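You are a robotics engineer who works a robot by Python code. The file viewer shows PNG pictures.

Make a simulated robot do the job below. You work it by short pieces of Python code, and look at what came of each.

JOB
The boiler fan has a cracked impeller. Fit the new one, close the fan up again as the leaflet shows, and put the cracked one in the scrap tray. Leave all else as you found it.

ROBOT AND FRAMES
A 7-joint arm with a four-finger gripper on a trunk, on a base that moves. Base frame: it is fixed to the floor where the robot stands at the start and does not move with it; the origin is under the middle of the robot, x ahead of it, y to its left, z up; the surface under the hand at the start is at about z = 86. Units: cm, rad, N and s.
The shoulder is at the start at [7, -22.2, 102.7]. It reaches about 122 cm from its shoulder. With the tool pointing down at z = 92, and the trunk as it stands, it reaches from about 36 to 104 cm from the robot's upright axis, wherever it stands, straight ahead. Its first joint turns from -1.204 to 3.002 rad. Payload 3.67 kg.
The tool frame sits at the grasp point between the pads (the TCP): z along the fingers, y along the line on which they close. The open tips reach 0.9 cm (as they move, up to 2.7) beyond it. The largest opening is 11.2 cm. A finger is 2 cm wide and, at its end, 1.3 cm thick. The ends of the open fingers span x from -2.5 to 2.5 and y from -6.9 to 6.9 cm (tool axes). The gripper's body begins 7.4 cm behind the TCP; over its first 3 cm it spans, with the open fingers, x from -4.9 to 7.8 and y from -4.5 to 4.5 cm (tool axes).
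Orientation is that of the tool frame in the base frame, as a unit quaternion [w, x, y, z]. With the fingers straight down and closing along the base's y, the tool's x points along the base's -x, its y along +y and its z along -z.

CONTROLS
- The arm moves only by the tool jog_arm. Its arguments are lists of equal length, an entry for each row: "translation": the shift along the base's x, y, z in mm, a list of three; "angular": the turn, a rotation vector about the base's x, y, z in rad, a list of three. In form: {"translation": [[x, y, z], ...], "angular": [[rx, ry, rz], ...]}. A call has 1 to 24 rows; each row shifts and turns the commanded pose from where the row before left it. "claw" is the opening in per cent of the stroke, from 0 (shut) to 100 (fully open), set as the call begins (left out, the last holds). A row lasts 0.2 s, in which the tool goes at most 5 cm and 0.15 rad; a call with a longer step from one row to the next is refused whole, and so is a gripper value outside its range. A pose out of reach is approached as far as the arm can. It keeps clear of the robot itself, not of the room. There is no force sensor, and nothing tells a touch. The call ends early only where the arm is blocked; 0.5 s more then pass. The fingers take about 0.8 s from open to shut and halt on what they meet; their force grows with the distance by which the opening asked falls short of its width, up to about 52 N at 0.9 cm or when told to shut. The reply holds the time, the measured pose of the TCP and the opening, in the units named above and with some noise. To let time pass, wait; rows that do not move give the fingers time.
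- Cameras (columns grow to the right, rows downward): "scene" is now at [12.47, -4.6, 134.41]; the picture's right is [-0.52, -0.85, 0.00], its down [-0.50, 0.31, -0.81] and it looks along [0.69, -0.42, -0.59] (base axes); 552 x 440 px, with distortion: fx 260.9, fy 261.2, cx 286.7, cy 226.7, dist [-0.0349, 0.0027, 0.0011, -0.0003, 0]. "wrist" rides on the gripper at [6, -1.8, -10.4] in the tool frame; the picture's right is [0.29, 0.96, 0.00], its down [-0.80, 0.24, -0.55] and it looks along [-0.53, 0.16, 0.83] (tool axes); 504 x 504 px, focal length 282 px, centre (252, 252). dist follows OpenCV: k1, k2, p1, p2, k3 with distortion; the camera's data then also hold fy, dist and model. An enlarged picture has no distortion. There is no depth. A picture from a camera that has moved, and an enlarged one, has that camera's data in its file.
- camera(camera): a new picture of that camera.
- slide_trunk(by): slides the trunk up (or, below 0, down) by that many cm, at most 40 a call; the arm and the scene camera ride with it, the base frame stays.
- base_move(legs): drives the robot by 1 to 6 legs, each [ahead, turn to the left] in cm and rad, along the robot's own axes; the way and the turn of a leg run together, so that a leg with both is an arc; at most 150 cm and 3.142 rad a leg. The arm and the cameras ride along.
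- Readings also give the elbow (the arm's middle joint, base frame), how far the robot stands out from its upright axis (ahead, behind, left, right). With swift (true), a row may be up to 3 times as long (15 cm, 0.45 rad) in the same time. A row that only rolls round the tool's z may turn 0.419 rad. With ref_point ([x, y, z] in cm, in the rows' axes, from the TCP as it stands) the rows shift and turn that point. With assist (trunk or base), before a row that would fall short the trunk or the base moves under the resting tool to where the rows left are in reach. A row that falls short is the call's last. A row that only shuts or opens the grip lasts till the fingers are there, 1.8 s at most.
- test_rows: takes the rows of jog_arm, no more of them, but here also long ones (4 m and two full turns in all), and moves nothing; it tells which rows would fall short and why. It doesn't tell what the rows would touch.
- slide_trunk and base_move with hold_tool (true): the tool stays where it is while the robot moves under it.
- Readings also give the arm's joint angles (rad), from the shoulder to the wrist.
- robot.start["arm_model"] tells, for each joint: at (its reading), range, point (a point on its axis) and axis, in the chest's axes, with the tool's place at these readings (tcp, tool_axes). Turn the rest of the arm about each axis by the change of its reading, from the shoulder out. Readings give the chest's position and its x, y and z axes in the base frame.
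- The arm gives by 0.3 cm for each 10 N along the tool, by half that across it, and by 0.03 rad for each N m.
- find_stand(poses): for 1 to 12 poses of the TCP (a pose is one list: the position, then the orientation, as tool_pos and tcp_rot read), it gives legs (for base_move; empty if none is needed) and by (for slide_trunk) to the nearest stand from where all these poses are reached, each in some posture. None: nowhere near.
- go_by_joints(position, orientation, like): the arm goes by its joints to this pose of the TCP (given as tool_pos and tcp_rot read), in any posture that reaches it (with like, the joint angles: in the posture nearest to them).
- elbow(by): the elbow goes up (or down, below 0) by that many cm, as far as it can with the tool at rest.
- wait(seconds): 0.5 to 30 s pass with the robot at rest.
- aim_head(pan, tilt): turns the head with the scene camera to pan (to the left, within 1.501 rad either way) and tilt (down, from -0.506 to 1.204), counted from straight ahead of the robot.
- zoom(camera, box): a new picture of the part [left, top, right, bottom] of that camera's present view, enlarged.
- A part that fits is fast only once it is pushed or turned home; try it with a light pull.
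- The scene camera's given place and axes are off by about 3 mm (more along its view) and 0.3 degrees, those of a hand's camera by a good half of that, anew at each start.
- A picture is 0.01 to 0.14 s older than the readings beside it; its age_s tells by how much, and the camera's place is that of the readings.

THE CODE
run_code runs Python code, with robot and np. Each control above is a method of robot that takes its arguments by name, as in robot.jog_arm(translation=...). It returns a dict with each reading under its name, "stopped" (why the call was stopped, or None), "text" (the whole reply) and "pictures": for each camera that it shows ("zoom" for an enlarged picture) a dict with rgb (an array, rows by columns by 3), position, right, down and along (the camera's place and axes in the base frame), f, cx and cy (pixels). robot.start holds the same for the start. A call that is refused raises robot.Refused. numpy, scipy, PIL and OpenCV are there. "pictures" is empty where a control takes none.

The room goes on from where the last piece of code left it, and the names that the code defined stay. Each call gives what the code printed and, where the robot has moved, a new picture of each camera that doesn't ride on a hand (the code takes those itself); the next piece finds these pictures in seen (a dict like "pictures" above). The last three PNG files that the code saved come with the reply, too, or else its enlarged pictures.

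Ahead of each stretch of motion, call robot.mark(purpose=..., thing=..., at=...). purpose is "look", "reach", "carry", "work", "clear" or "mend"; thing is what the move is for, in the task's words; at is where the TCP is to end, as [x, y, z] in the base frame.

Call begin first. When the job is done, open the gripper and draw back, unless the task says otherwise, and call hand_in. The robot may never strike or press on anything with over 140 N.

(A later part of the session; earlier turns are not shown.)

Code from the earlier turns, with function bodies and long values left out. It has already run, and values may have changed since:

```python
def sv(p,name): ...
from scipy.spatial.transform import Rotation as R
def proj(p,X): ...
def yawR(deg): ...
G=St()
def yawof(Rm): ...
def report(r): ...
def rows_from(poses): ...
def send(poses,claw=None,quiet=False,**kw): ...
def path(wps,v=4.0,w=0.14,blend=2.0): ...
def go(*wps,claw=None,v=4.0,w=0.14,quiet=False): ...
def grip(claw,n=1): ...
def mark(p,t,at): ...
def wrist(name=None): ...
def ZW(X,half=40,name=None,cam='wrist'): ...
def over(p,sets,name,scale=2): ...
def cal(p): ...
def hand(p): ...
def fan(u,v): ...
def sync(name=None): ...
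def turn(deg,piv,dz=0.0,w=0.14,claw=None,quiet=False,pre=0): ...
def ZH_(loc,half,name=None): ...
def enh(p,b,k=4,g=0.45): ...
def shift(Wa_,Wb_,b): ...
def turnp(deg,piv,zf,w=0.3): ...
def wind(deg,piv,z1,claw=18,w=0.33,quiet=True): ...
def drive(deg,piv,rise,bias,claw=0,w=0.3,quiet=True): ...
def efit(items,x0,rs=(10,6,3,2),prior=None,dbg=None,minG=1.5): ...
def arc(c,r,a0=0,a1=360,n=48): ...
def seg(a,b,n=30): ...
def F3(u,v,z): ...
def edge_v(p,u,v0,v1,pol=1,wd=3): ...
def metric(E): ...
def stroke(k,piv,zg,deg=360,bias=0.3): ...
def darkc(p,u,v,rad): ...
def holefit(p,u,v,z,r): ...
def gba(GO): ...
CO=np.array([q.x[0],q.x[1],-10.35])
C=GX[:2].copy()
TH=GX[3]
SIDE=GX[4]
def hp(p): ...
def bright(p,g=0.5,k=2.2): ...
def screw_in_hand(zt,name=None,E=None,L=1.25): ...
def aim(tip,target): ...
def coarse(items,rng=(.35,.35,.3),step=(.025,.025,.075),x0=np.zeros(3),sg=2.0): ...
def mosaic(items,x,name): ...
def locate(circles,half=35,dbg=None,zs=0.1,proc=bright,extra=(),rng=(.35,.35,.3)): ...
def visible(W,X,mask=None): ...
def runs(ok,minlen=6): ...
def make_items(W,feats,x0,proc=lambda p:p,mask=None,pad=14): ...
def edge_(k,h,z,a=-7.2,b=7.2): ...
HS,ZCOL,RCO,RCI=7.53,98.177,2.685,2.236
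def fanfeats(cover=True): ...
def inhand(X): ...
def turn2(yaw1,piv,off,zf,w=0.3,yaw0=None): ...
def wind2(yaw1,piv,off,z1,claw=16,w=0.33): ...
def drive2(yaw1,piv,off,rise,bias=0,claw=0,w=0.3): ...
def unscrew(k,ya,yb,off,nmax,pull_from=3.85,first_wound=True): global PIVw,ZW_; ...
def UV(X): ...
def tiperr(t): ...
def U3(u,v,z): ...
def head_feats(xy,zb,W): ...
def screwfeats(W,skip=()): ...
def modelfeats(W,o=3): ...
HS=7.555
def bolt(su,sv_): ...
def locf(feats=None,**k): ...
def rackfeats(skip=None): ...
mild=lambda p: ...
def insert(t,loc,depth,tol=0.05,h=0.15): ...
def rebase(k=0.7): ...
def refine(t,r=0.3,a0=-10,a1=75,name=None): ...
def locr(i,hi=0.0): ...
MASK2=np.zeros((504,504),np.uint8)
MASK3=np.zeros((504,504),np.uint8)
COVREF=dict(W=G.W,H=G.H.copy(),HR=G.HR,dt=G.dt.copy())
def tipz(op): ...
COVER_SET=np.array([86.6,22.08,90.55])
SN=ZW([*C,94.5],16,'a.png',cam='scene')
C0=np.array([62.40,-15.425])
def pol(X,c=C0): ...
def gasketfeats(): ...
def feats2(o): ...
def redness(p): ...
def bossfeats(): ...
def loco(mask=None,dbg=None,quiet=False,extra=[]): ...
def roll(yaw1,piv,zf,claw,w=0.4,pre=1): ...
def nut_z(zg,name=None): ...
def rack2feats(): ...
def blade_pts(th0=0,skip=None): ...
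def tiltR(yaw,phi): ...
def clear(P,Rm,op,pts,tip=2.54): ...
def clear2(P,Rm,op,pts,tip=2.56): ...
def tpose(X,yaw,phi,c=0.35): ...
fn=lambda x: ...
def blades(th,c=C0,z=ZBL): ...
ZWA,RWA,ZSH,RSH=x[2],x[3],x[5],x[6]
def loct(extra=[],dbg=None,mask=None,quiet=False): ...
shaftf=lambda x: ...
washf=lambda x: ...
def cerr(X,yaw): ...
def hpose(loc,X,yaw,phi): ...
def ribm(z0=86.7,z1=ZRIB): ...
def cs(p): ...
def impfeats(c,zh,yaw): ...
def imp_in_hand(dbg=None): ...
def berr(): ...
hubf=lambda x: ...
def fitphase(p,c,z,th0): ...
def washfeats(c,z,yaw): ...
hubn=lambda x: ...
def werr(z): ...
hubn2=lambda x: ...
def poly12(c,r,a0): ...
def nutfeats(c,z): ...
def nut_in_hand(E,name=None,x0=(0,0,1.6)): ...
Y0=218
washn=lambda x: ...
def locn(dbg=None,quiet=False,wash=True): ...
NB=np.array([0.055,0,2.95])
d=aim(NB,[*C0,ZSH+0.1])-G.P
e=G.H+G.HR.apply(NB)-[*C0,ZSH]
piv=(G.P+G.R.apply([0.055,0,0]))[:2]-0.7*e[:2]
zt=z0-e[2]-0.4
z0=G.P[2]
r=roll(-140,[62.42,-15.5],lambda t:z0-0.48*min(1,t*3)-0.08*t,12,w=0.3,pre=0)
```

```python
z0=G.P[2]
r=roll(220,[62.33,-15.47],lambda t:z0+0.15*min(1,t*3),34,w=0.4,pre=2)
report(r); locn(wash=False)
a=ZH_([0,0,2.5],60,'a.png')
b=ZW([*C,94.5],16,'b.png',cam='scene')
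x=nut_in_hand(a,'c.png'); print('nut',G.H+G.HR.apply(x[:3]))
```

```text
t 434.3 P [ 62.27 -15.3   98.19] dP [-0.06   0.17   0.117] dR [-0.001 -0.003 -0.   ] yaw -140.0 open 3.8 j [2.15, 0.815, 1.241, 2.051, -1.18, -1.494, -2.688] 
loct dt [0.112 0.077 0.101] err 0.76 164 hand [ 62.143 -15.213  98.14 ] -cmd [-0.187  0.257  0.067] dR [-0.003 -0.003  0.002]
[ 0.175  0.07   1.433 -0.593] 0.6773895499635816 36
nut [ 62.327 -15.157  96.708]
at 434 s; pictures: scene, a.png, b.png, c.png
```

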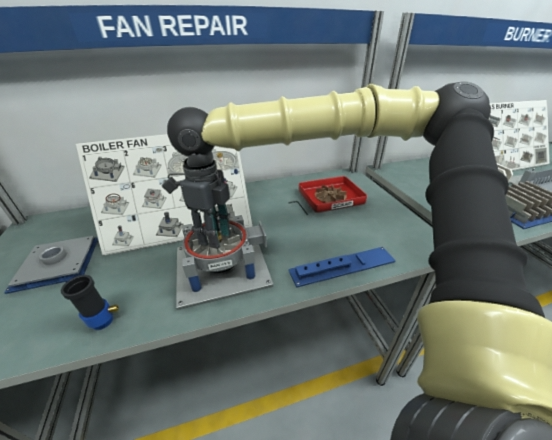

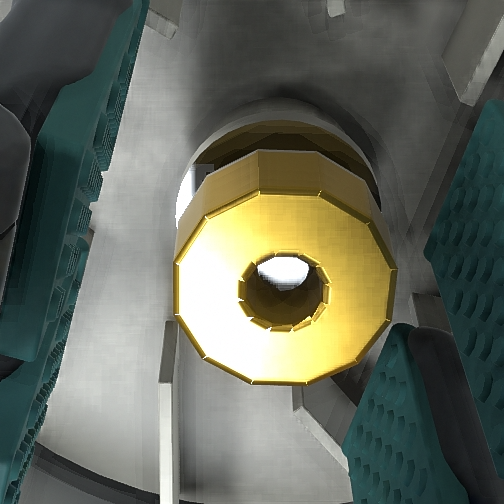

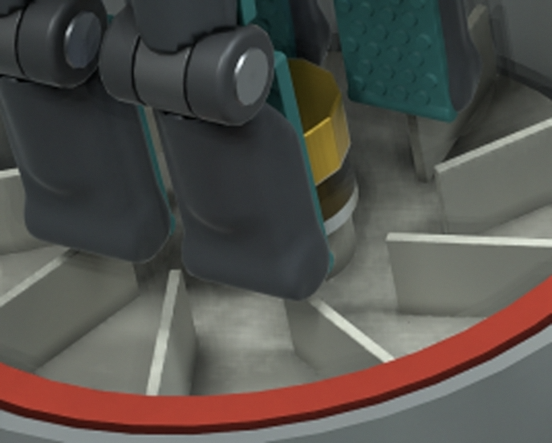

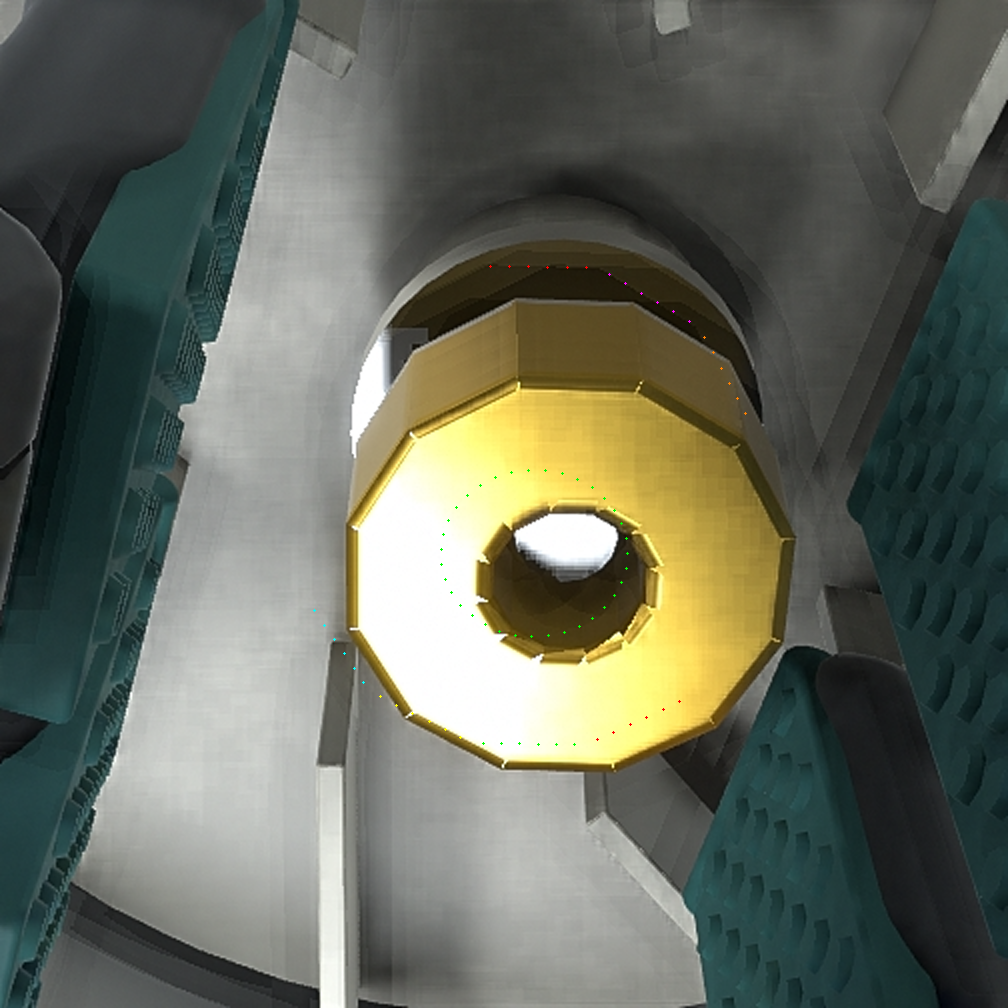

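```python
def nutm(name='c.png',zt=96.6):
    a=inhand([*C0,zt]); E=ZH_([0,0,2.5],60); x=nut_in_hand(E,name,x0=tuple(a)); X=G.H+G.HR.apply(x[:3]); print('nut',X); return X,x
nutm(zt=96.68)
def roll2(yaw1,p1,zf,claw,w=0.3,pre=1):
    y0=G.Y; L=abs(np.radians(yaw1-y0))/w; n=int(np.ceil(L+1)); wt=np.ones(n)
    if n>2: wt[0]=wt[-1]=.5
    u=np.cumsum(wt)/wt.sum(); c0=G.P[:2].copy(); G.Y=yaw1
    poses=[(G.P.copy(),G.R)]*pre+[(np.array([*(c0+(np.array(p1)-c0)*t),zf(t)]),yawR(y0+(yaw1-y0)*t)) for t in u]
    return send(poses,claw,True,swift=True)
```

```text
[-0.065  0.347  1.72   0.465] 0.32007262174387807 55
nut [ 62.324 -15.524  96.421]
at 434 s; pictures: c.png
```

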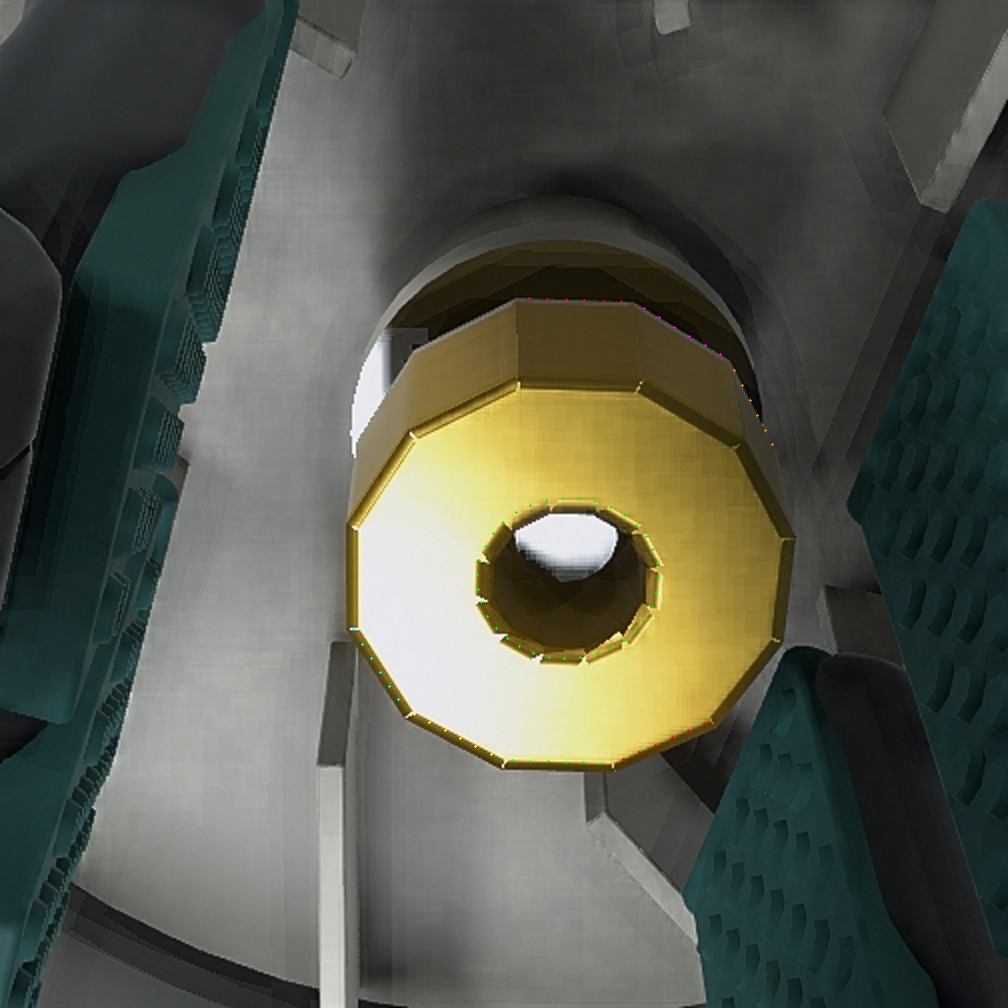

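```python
r=send([(np.array([62.56,-15.68,98.0]),G.R)],34,True)
z0=G.P[2]
r=roll2(-140,[62.45,-15.45],lambda t:z0-0.13*t,12,w=0.3,pre=2)
report(r); locn(wash=False); X,x=nutm(zt=96.55)
b=ZW([*C,94.5],16,'b.png',cam='scene')
```

```text
t 440.3 P [ 62.32 -15.55  98.05] dP [-0.13 -0.1   0.18] dR [-0.007 -0.005 -0.002] yaw -140.1 open 2.32 j [2.82, 0.103, 0.216, 2.049, -0.237, -0.806, 2.784] 
loct dt [-0.037 -0.016 -0.04 ] err 0.59 99 hand [ 62.344 -15.47   98.036] -cmd [-0.106 -0.02   0.166] dR [-0.005 -0.005 -0.001]
[-0.092  0.028  1.687 -0.174] 0.3560043774600206 57
nut [ 62.3   -15.559  96.349]
at 440 s; pictures: scene, c.png, b.png
```

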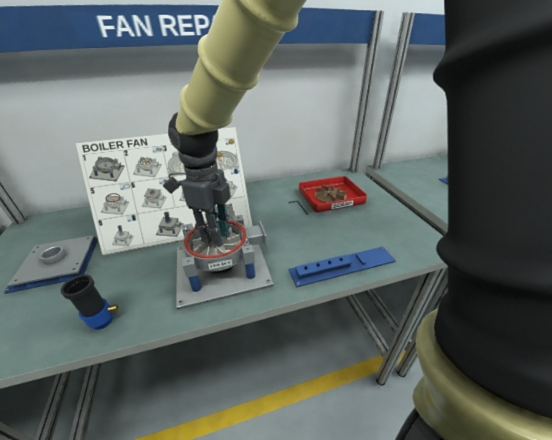

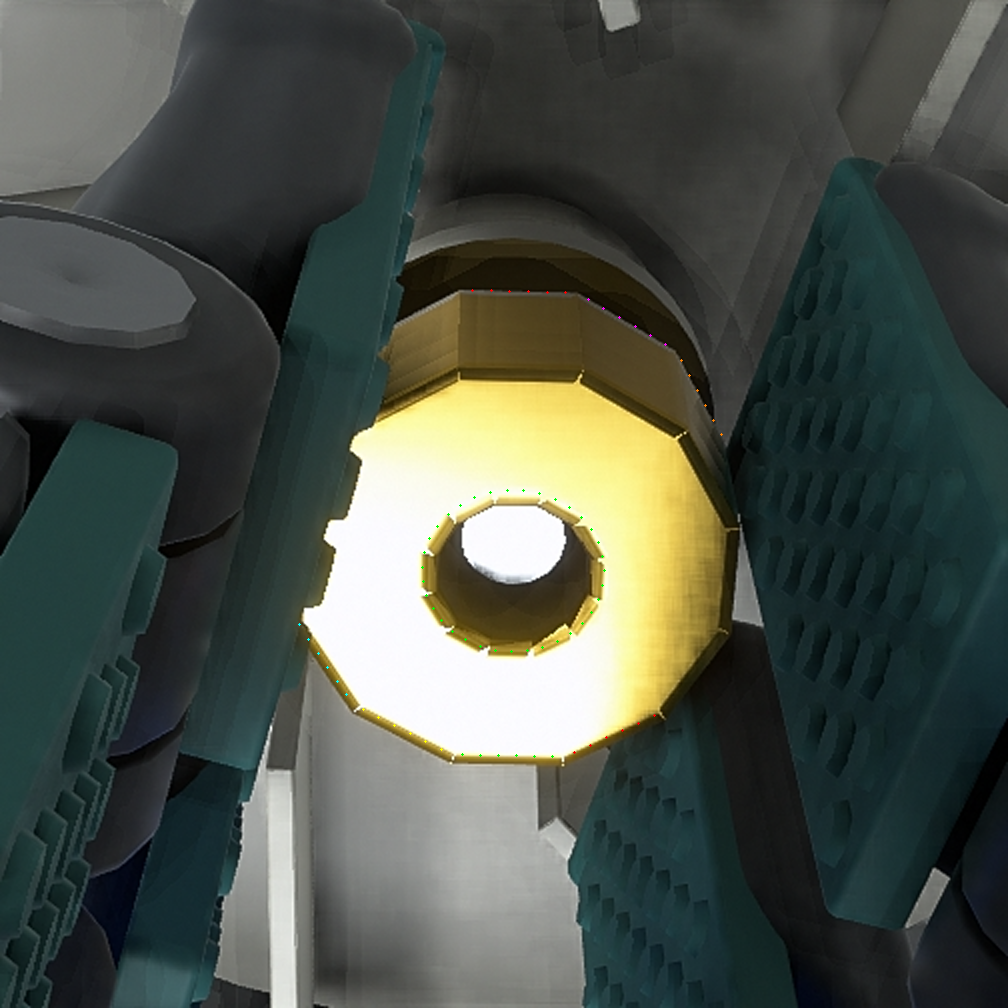

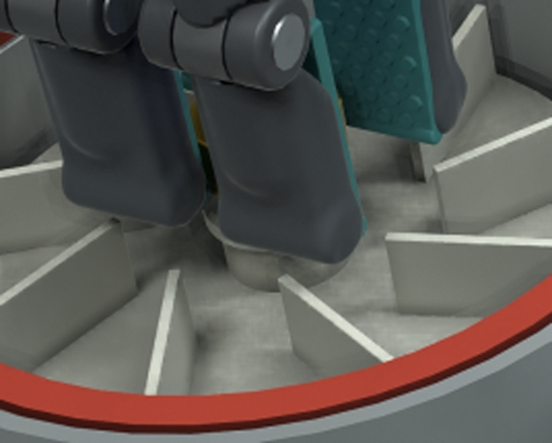

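```python
def zfix(x):
    c=G.H+G.HR.apply(CO); X=G.H+G.HR.apply(x[:3]); d=X-c; t=np.dot(C0-c[:2],d[:2])/np.dot(d[:2],d[:2]); return c+t*d
print(zfix(x))
NTN=1.5
def nut_stroke(zg,yend=-140,claw=12,dz=-0.13):
    global NTN
    z0=G.P[2]
    r=roll2(220,[62.55,-15.66],lambda t:z0+(zg-z0)*min(1,2*t),34,w=0.4,pre=2)
    if r['stopped']: return r
    locn(wash=False); X,x=nutm(None,zt=96.68-0.11*NTN); print('in hand',x,'top',zfix(x))
    if np.hypot(*inhand([*C0,96.4])[:2])>0.3: print('off'); return None
    z0=G.P[2]; f=(220-yend)/360
    r=roll2(yend,np.array([62.55,-15.66])+f*np.array([-0.07,0.23]),lambda t:z0+dz*f*t,claw,w=0.3,pre=2); NTN+=f
    report(r); locn(wash=False); X,x=nutm('c.png',zt=96.68-0.11*NTN); print(NTN,'top',zfix(x)); return r
r=nut_stroke(97.9)
if r and not r['stopped']: r=nut_stroke(97.8)
```

```text
[ 62.39  -15.419  96.663]
loct dt [ 0.11   0.121 -0.008] err 0.69 131 hand [ 62.29  -15.391  97.861] -cmd [-0.26   0.269 -0.039] dR [-0.001 -0.001  0.004]
[ 0.032  0.122  1.343 -0.294] 0.37335138070545104 66
nut [ 62.395 -15.465  96.518]
in hand [ 0.032  0.122  1.343 -0.294] top [ 62.415 -15.434  96.586]
t 450.5 P [ 62.36 -15.39  97.87] dP [-0.12  0.04  0.1 ] dR [-0.006 -0.    -0.007] yaw -140.4 open 2.38 j [2.815, 0.098, 0.213, 2.047, -0.23, -0.806, 2.784] 
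loct dt [0.065 0.003 0.128] err 0.7 100 hand [ 62.317 -15.502  97.804] -cmd [-0.163 -0.072  0.034] dR [-0.005  0.    -0.008]
[-0.036  0.024  1.582 -0.357] 0.36323668796751585 52
nut [ 62.304 -15.552  96.222]
2.5 top [ 62.392 -15.42   96.519]
loct dt [0.149 0.208 0.062] err 0.79 151 hand [ 62.357 -15.361  97.665] -cmd [-0.193  0.299 -0.135] dR [-0.003 -0.     0.005]
[-0.014  0.073  1.302  0.108] 0.44250007234597033 64
nut [ 62.394 -15.43   96.363]
in hand [-0.014  0.073  1.302  0.108] top [ 62.398 -15.424  96.377]
t 460.5 P [ 62.4  -15.53  97.65] dP [-0.08 -0.1  -0.02] dR [-0.004 -0.001 -0.   ] yaw -140.0 open 2.32 j [2.813, 0.099, 0.213, 2.047, -0.23, -0.806, 2.777] 
loct dt [-0.111  0.006  0.163] err 0.46 99 hand [ 62.244 -15.531  97.696] -cmd [-0.236 -0.101  0.026] dR [-0.004  0.002 -0.003]
[-0.061  0.024  1.6   -0.434] 0.42107235451459674 56
nut [ 62.211 -15.595  96.096]
3.5 top [ 62.346 -15.389  96.554]
at 461 s; pictures: scene, c.png
```

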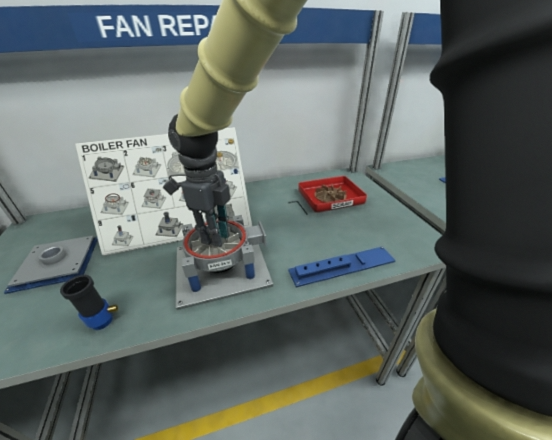

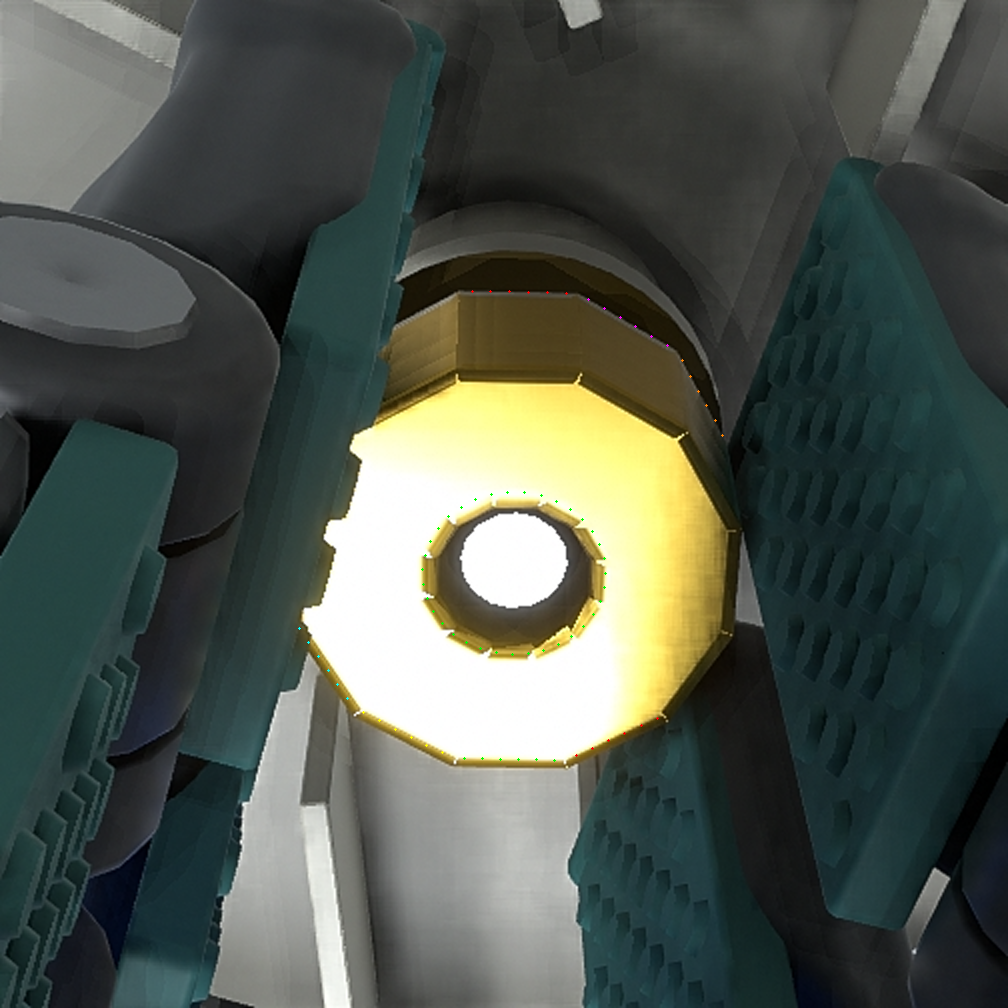

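```python
r=nut_stroke(97.95,yend=10,dz=-0.11)
b=ZW([*C,94.5],16,'b.png',cam='scene')
```

```text
loct dt [0.048 0.065 0.117] err 0.52 167 hand [ 62.321 -15.382  97.738] -cmd [-0.229  0.278 -0.212] dR [-0.001  0.003  0.007]
[-0.09   0.143  1.707 -0.002] 0.3537867409160662 55
nut [ 62.34  -15.551  96.03 ]
in hand [-0.09   0.143  1.707 -0.002] top [ 62.414 -15.434  96.29 ]
t 469.0 P [ 62.38 -15.54  97.84] dP [-0.129 -0.014 -0.046] dR [-0.002 -0.004  0.024] yaw 11.4 open 2.34 j [2.552, 0.606, 0.709, 2.049, -0.922, -1.141, 0.75] 
loct dt [-0.008  0.214  0.027] err 0.62 126 hand [ 62.538 -15.339  97.697] -cmd [ 0.029  0.187 -0.189] dR [-0.002 -0.002  0.023]
Traceback (most recent call last):
  File "code147", line 3, in nutm
    a=inhand([*C0,zt]); E=ZH_([0,0,2.5],60); x=nut_in_hand(E,name,x0=tuple(a)); X=G.H+G.HR.apply(x[:3]); print('nut',X); return X,x
                                               ~~~~~~~~~~~^^^^^^^^^^^^^^^^^^^^
  File "code136", line 10, in nut_in_hand
    x,e,n=efit([(h,fn)],np.r_[t,0.],rs=(4,3,2),dbg=[name],prior=lambda x:[(x[1])/.05,(x[3])/3]); print(x,e,n); return x
          ~~~~^^^^^^^^^^^^^^^^^^^^^^^^^^^^^^^^^^^^^^^^^^^^^^^^^^^^^^^^^^^^^^^^^^^^^^^^^^^^^^^^^
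  File "code37", line 23, in efit
    s=least_squares(f,x,loss='cauchy',f_scale=max(0.6,Rr/4)); x=s.x
  File "code37", line 20, in f
    q,n,ok=tg[i];i+=1; res.append((((proj(p,X)-q)*n).sum(1))[ok])
                                     ~~~~~~~~~^~
ValueError: operands could not be broadcast together with shapes (6,2) (36,2)
at 469 s; pictures: scene, 1797_zoom.png, 1798_zoom.png, 1801_zoom.png
```

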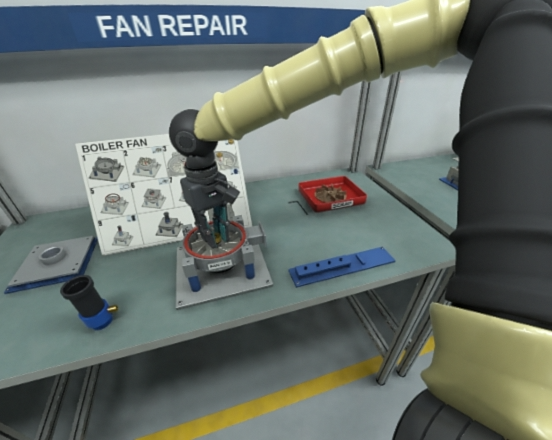

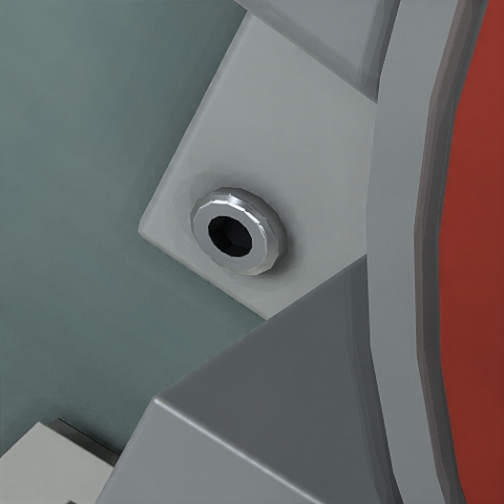

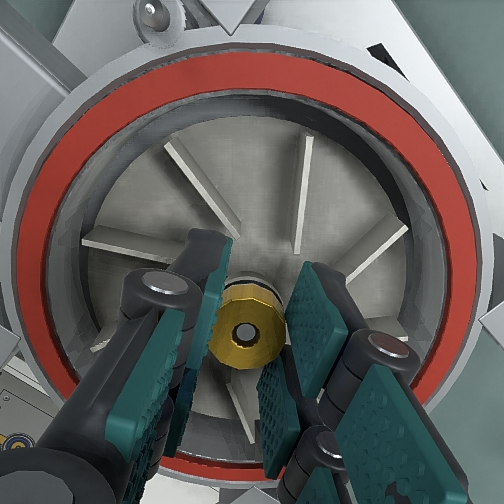

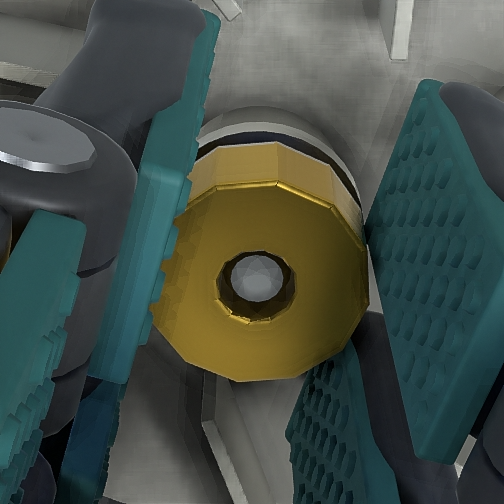

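```python
a=ZH_([0,0,1.7],21,'a.png')
b=ZW([*C,94.5],16,'b.png',cam='scene')
sv(SN,'c.png')
print(SN['position'],b['position'],proj(SN,[*C0,96.15]),proj(b,[*C0,96.15]))
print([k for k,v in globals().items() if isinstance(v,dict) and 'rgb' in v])
```

```text
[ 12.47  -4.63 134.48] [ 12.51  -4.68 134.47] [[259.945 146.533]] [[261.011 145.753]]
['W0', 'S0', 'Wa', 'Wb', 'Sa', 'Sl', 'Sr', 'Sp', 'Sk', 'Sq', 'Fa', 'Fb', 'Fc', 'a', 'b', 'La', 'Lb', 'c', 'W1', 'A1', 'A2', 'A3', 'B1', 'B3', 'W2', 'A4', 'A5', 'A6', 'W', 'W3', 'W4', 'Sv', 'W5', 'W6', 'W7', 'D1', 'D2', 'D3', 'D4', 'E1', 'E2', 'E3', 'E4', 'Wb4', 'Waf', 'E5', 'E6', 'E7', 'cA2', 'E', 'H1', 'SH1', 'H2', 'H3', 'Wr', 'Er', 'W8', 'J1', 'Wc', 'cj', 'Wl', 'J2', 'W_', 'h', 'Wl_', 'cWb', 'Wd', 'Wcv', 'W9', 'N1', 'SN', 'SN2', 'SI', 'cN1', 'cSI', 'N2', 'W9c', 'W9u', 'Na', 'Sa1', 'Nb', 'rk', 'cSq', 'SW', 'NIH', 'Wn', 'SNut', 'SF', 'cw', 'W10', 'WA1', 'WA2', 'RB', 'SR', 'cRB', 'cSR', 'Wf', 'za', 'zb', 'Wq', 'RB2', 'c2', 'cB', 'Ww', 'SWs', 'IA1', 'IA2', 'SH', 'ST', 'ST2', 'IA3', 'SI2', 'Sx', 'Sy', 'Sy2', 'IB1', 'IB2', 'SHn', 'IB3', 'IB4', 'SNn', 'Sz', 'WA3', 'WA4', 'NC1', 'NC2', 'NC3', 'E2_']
at 469 s; pictures: a.png, b.png, c.png
```

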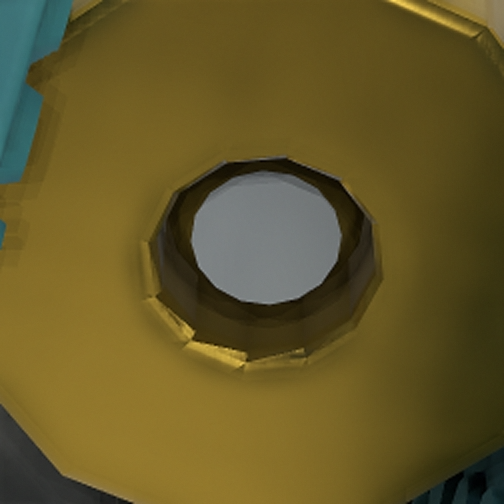

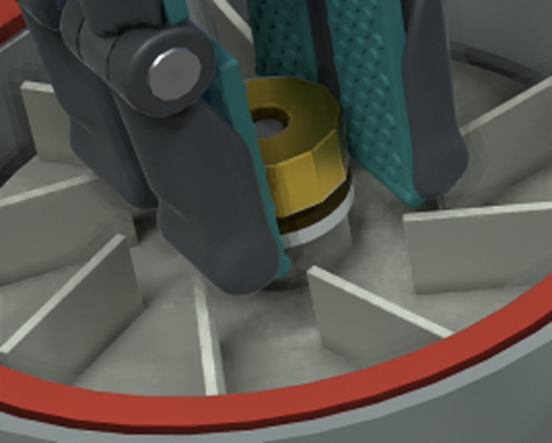

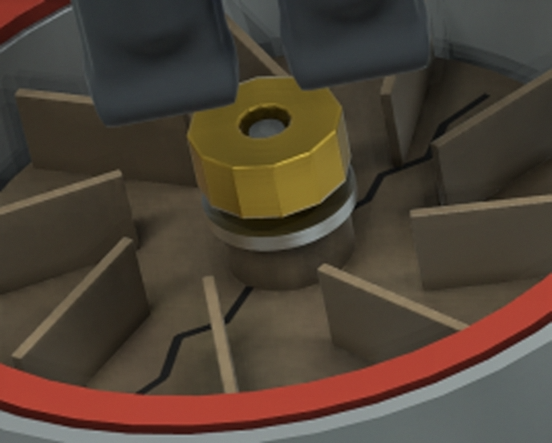

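```python
B0=b
z0=G.P[2]
r=roll2(-30,G.P[:2].copy(),lambda t:z0+0.3*t,12,w=0.14,pre=0)
report(r); locn(wash=False)
a=ZH_([0,0,2.5],60,'a.png')
b=ZW([*C,94.5],16,'b.png',cam='scene')
```

```text
t 470.7 P [ 62.3  -15.45  97.82] dP [-0.209  0.076 -0.366] dR [-0.002 -0.001  0.014] yaw -29.2 open 2.26 j [2.637, 0.511, 0.585, 2.047, -0.808, -1.051, 1.365] 
loct dt [ 0.027  0.144 -0.093] err 0.54 126 hand [ 62.388 -15.425  97.763] -cmd [-0.121  0.101 -0.423] dR [-0.004 -0.001  0.013]
at 471 s; pictures: scene, a.png, b.png
```

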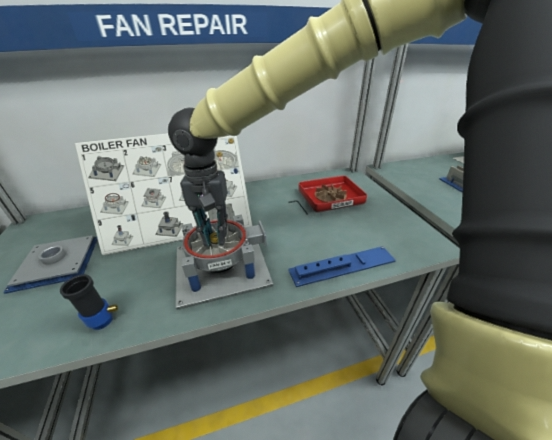

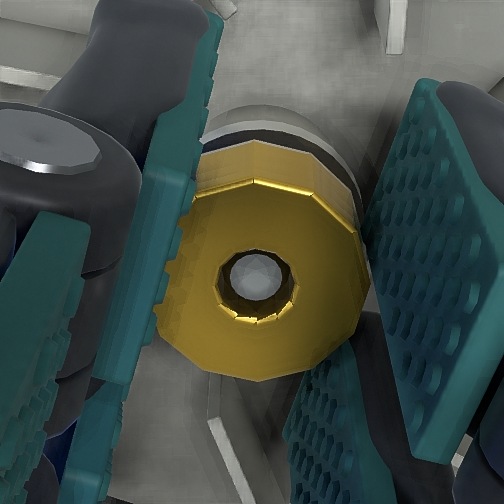

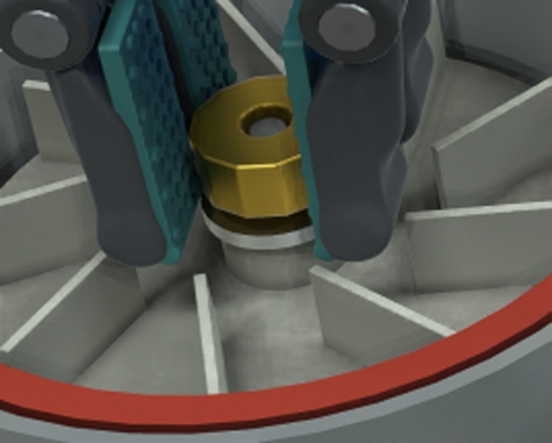

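```python
b=ZW([86.6,22.1,88],52,'b.png',cam='scene')
cz=COVER_SET[2]-2.517
def cover_model(c,zt,th):
    Rz=R.from_euler('z',th); cs_=[np.array([c[0],c[1],zt])+Rz.apply([a*HS,b_*HS,0]) for a,b_ in [(-1,-1),(-1,1),(1,1),(1,-1)]]
    return [seg(cs_[i],cs_[(i+1)%4],30) for i in range(4)]+[arc(np.array([c[0],c[1],zt+1.84]),RCO,n=60),arc(np.array([c[0],c[1],zt+1.84]),RCI,n=60)]
bc=cs(b)
over(bc,cover_model(COVER_SET,cz,TH),'a.png')
print(COVREF if not isinstance(COVREF,dict) else COVREF.keys())
```

```text
dict_keys(['W', 'H', 'HR', 'dt'])
at 471 s; pictures: b.png, a.png
```

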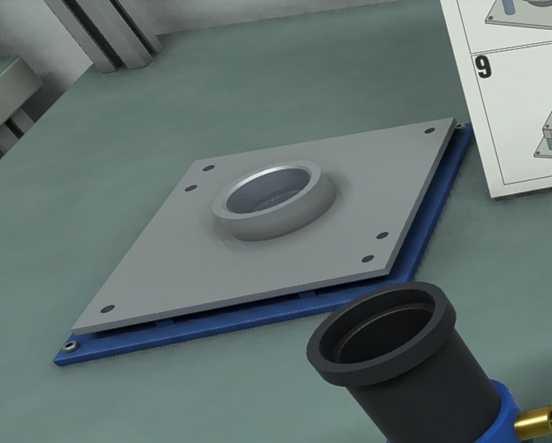

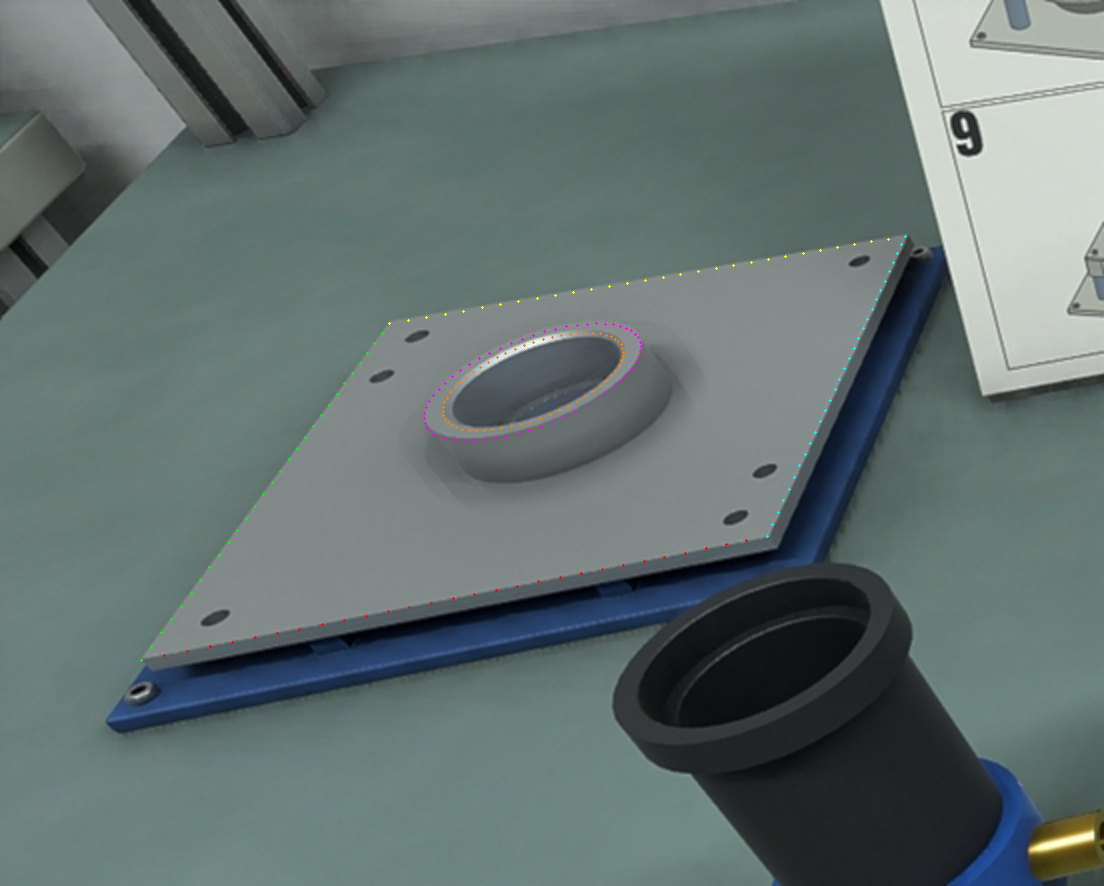

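```python
NUTDONE=True
mark('reach','cover',COVER_SET)
p0=G.P.copy()
ps=path([(np.r_[p0[:2],102.0],None),(np.r_[fan(1.0,8),103.2],yawR(20)),(np.r_[fan(3.5,24),103.2],yawR(90)),(np.r_[fan(11.5,40),101],yawR(108)),(np.r_[COVER_SET[:2],96],yawR(108)),(np.r_[COVER_SET[:2],93.6],yawR(108))])
print(len(ps))
T_,A_=rows_from(ps[:24]); print(robot.test_rows(translation=T_,angular=A_)['text'][:400])
```

```text
24
every row is in reach
at 471 s; pictures: scene
```

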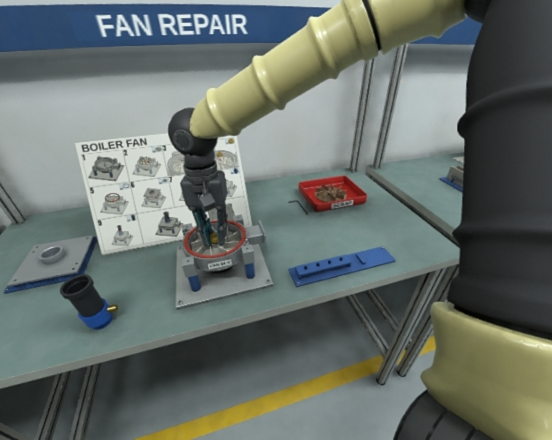

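```python
mark('clear','impeller nut',[p0[0],p0[1],102])
r=send([(p0-[0,0,0.2],G.R),(p0,G.R),(p0+[0,0,1.5],G.R),(p0+[0,0,4.0],G.R)],34,True)
mark('reach','cover',COVER_SET)
if not r['stopped']:
    r=go((np.r_[fan(1.0,8),103.2],yawR(20)),(np.r_[fan(3.5,24),103.2],yawR(90)),(np.r_[fan(11.5,40),101],yawR(108)),(np.r_[COVER_SET[:2],96],yawR(108)),(np.r_[COVER_SET[:2],93.6],yawR(108)),claw=68); G.Y=108
W=sync('w.png')
b=ZW([*C,94.5],30,'b.png',cam='scene')
over(cal(W),cover_model(COVER_SET,cz,TH),'a.png')
```

```text
t 477.2 P [86.37 22.35 93.5 ] dP [-0.23  0.27 -0.1 ] dR [0.001 0.009 0.005] yaw 108.3 open 7.59 j [1.937, -0.087, 1.161, 0.958, -1.007, -1.45, -0.96] 
hand [86.4   22.48  93.466] -cmd [-0.2    0.4   -0.134] -read [ 0.03   0.13  -0.034] dR [0.003 0.01  0.005]
at 477 s; pictures: scene, w.png, b.png, a.png
```

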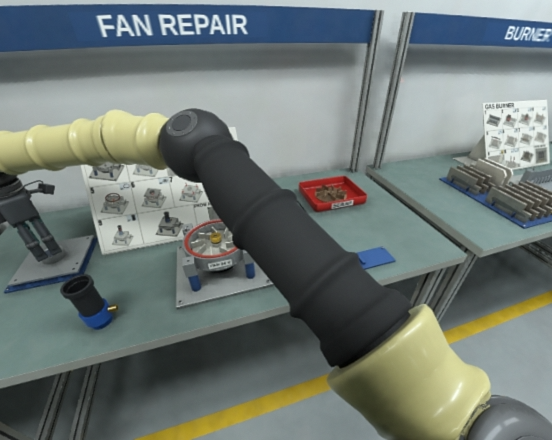

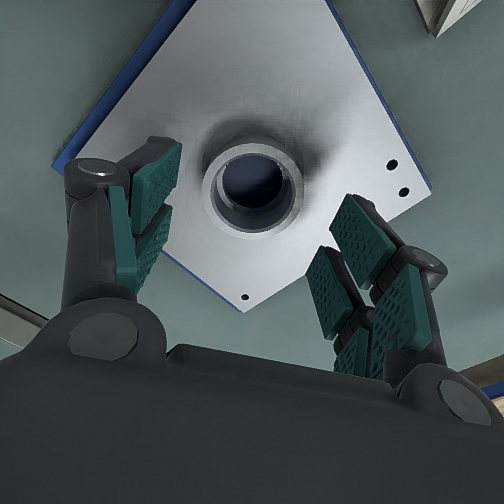

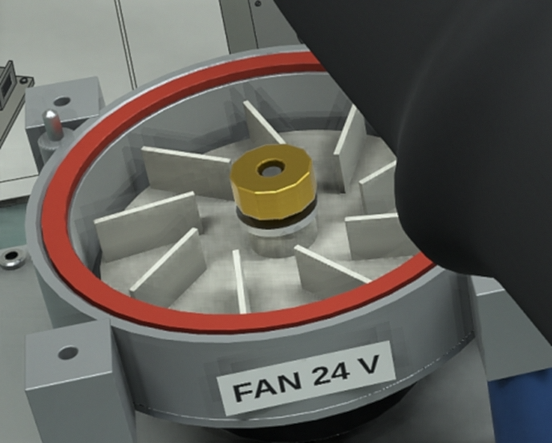

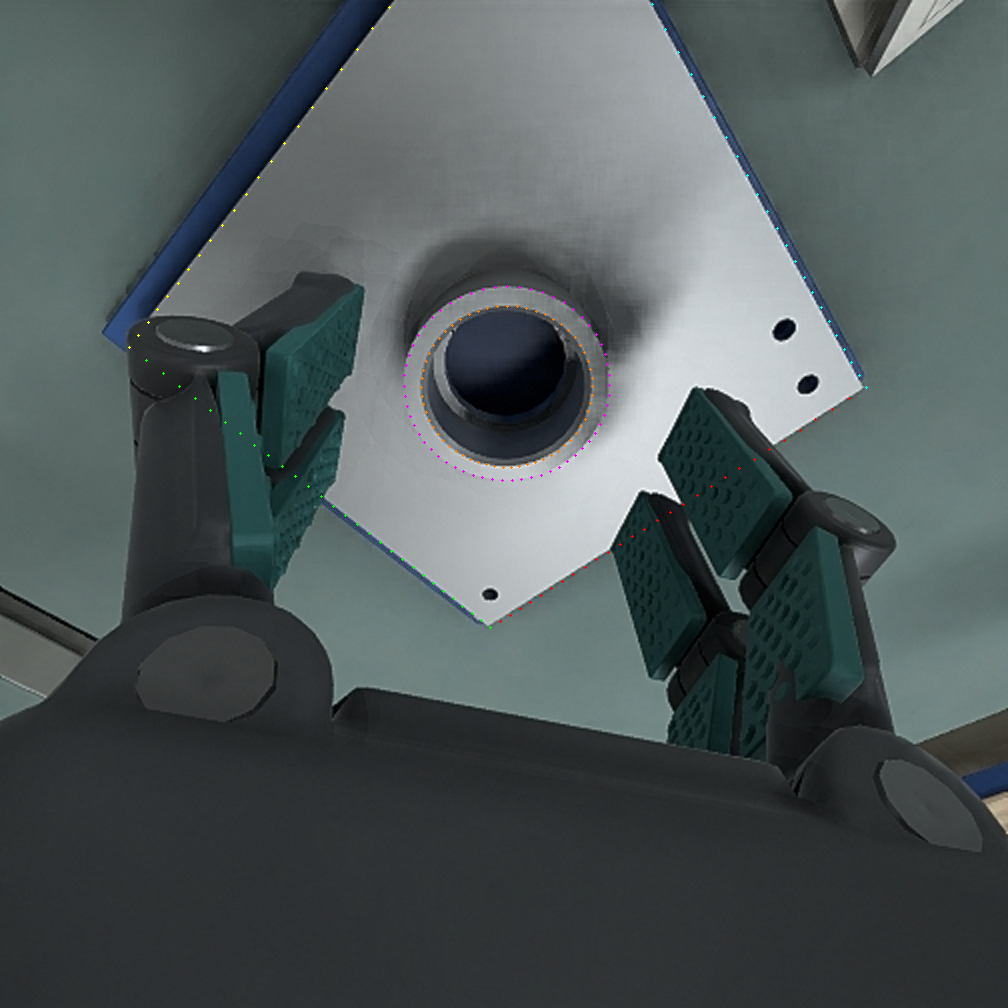

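```python
DOW=[(-4.4,-6.62),(4.42,6.55)]
HU=float(SIDE)/2
def cfeats(base):
    """cover features; x=(dx,dy,dz,dtheta/10)"""
    def T(x,P):
        Rz=R.from_euler('z',base[3]+x[3]/10); return np.array(base[:3])+x[:3]+Rz.apply(P)
    F=[lambda x,r=r_:T(x,arc(np.array([0,0,1.842]),r,n=72)) for r_ in (RCO,RCI)]
    cs_=[np.array([a*HS,b_*HS,0]) for a,b_ in [(-1,-1),(-1,1),(1,1),(1,-1)]]
    F+=[lambda x,i=i:T(x,seg(cs_[i]*.98+cs_[(i+1)%4]*.02,cs_[i]*.02+cs_[(i+1)%4]*.98,48)) for i in range(4)]
    F+=[lambda x,a=a,b_=b_:T(x,arc(np.array([a*HU,b_*HU,0]),0.3,n=36)) for a,b_ in [(-1,-1),(-1,1),(1,1),(1,-1)]]
    return F,T
def fit_cover(base,mask,dbg=None):
    W=wrist(); Wc=cal(W); F,T=cfeats(base); items=make_items(Wc,F,np.zeros(4),mask=mask)
    it3=[(p,lambda x,fn=fn:fn(np.r_[x,0])) for p,fn in items]
    x=coarse(it3,(.3,.3,.3)); x,e,n=efit(items,np.r_[x,0],rs=(6,4,3,2),minG=0.8)
    if dbg: mosaic(items,x,dbg)
    P,Rt=hand(W); G.H=P; G.HR=Rt; G.W=W
    c=np.array(base[:3])+x[:3]; th=base[3]+x[3]/10
    print('cover',c,np.degrees(th),'err',round(e,2),n,'in hand',inhand(c),'hand',P,'yaw',yawof(Rt)); return c,th
c,th=fit_cover([*COVER_SET[:2],cz,TH],MASK2,'a.png')
```

```text
cover [86.607 22.097 88.005] -13.589684697668364 err 0.49 225 in hand [ 0.459 -0.124  5.457] hand [86.4   22.48  93.466] yaw 108.3059313047052
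at 477 s; pictures: a.png
```

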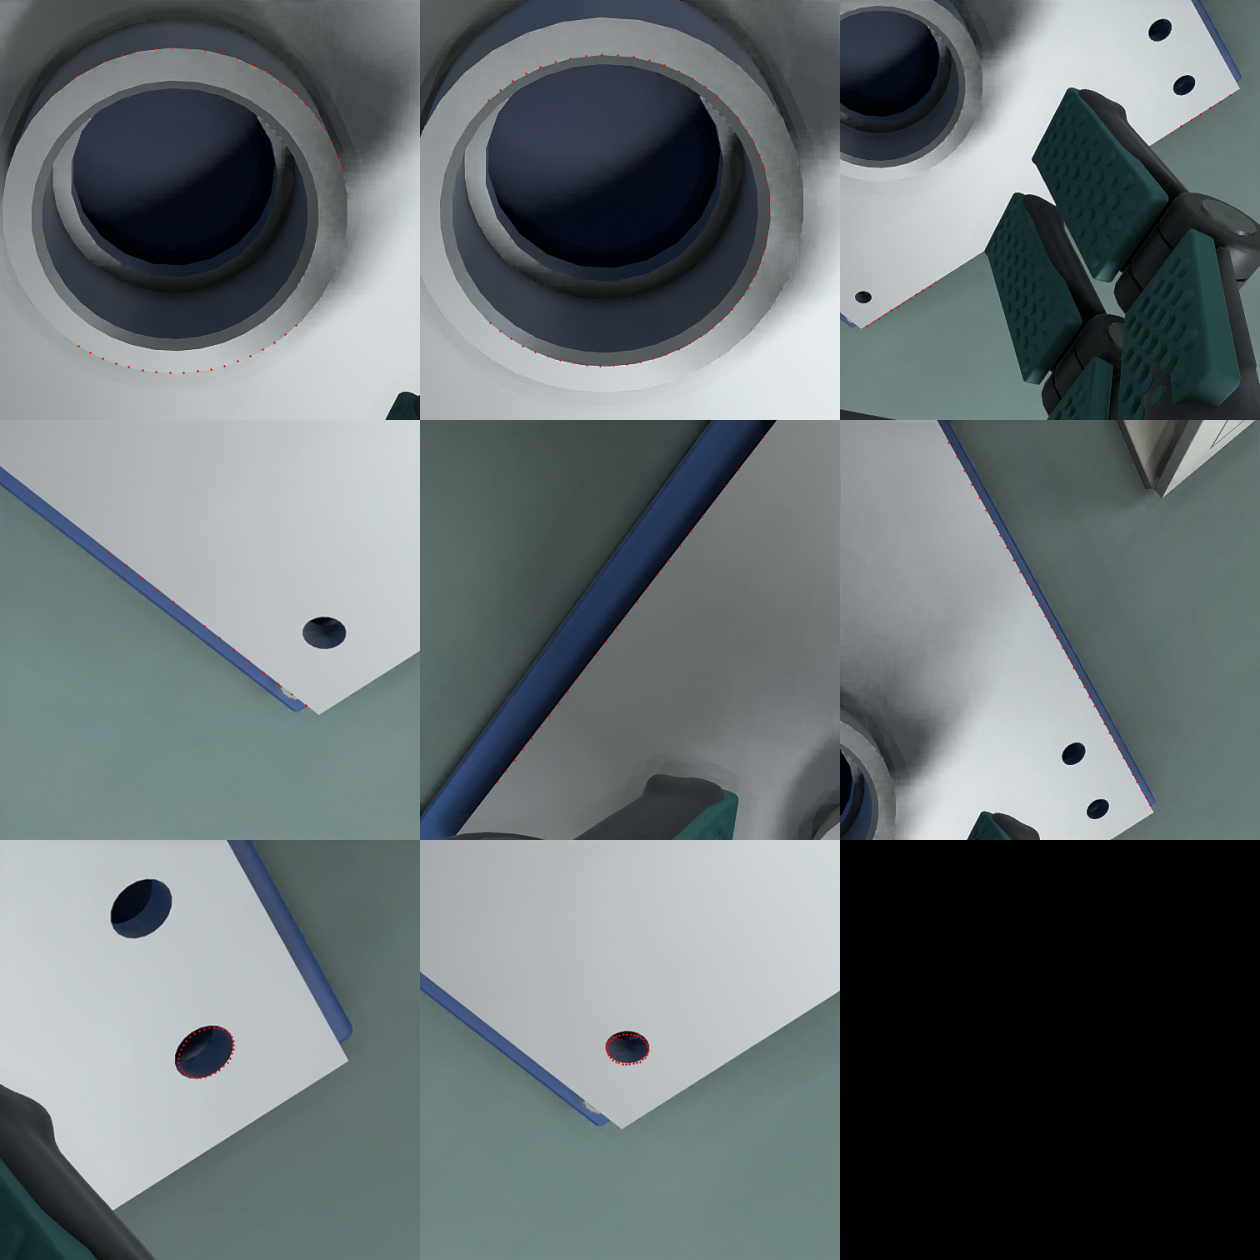

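```python
tg=aim([0,0,2.53],c); print(tg)
tg[:2]=0.7*tg[:2]+0.3*c[:2]
r=go((tg+[0,0,1.2],None),(tg,None),v=1.5,claw=64)
c2,th2=fit_cover([*c,th],MASK2)
wrist('w.png');
```

```text
[86.833 21.691 90.669]
t 478.4 P [86.6  22.16 90.63] dP [-0.165  0.348 -0.039] dR [0.001 0.009 0.005] yaw 108.3 open 7.24 j [1.904, -0.079, 1.154, 0.981, -1.035, -1.419, -0.948] 
cover [86.586 22.052 88.06 ] -13.479439176156985 err 0.52 190 in hand [ 0.137 -0.078  2.526] hand [86.492 22.15  90.588] yaw 108.41789066416446
at 478 s; pictures: scene, w.png
```

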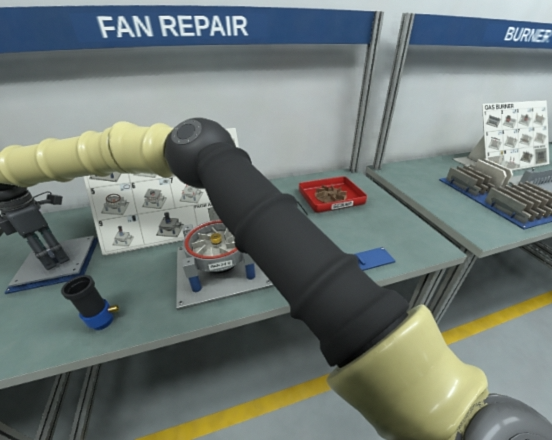

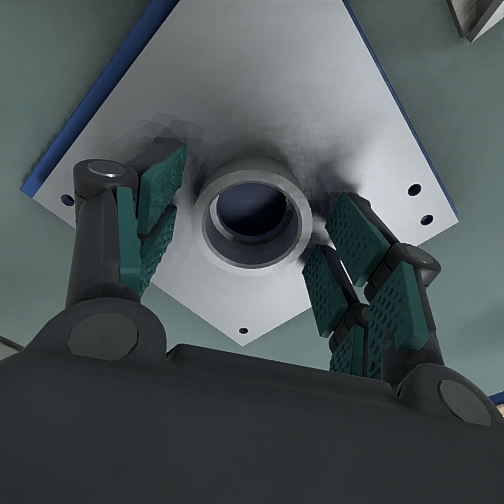

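```python
r=grip(35,1)
c3,th3=fit_cover([*c2,th2],MASK3)
wrist('w.png'); sv(COVREF['W'],'a.png')
```

```text
t 479.2 P [86.62 22.13 90.65] dP [-0.145  0.318 -0.019] dR [0.002 0.006 0.005] yaw 108.3 open 5.1 j [1.906, -0.079, 1.154, 0.981, -1.035, -1.417, -0.949] 
cover [86.514 22.095 88.07 ] -13.126673086883319 err 0.34 294 in hand [ 0.039 -0.012  2.535] hand [86.512 22.12  90.605] yaw 108.43642760936109
at 479 s; pictures: scene, w.png, a.png
```

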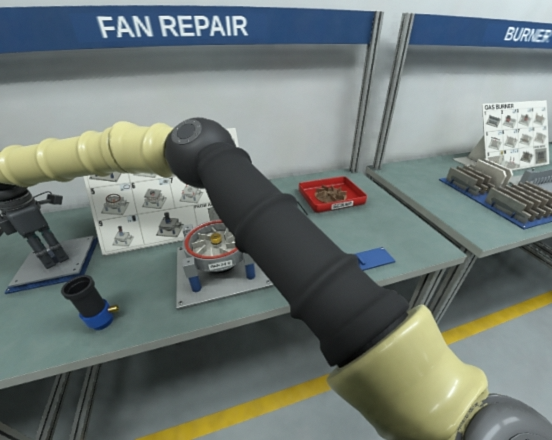

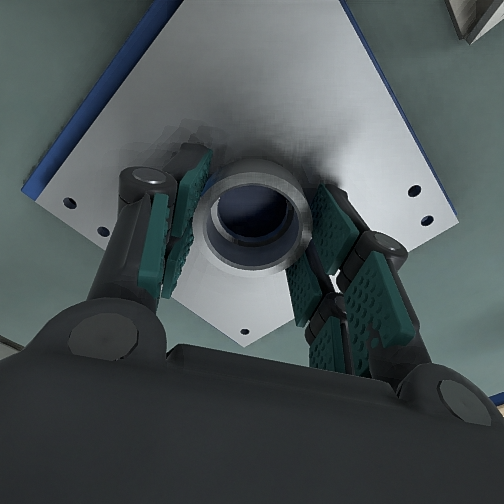

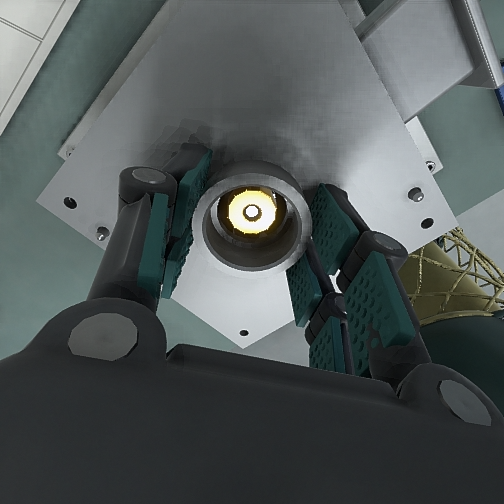

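```python
CIH=inhand(c3); CTH=th3-np.radians(yawof(G.HR))
mark('carry','cover',[62.38,-15.44,98.87])
p0=G.P.copy()
r=go((np.r_[p0[:2],95.0],None),(np.r_[fan(11.5,40),102],None),(np.r_[fan(3.5,24),103.2],None),(np.r_[fan(0.3,3),103.2],None),(np.r_[C,102.2],None),(np.r_[C,100.8],None),v=3.5)
W=sync('w.png')
b=ZW([*C,96.5],42,'b.png',cam='scene')
```

```text
t 483.3 P [ 62.08 -15.11 100.73] dP [-0.3    0.321 -0.07 ] dR [0.003 0.008 0.007] yaw 108.4 open 5.1 j [2.288, 0.777, 1.119, 2.026, -1.084, -1.442, -0.791] 
hand [ 62.115 -14.98  100.604] -cmd [-0.265  0.451 -0.196] -read [ 0.035  0.13  -0.126] dR [0.004 0.005 0.006]
at 483 s; pictures: scene, w.png, b.png
```

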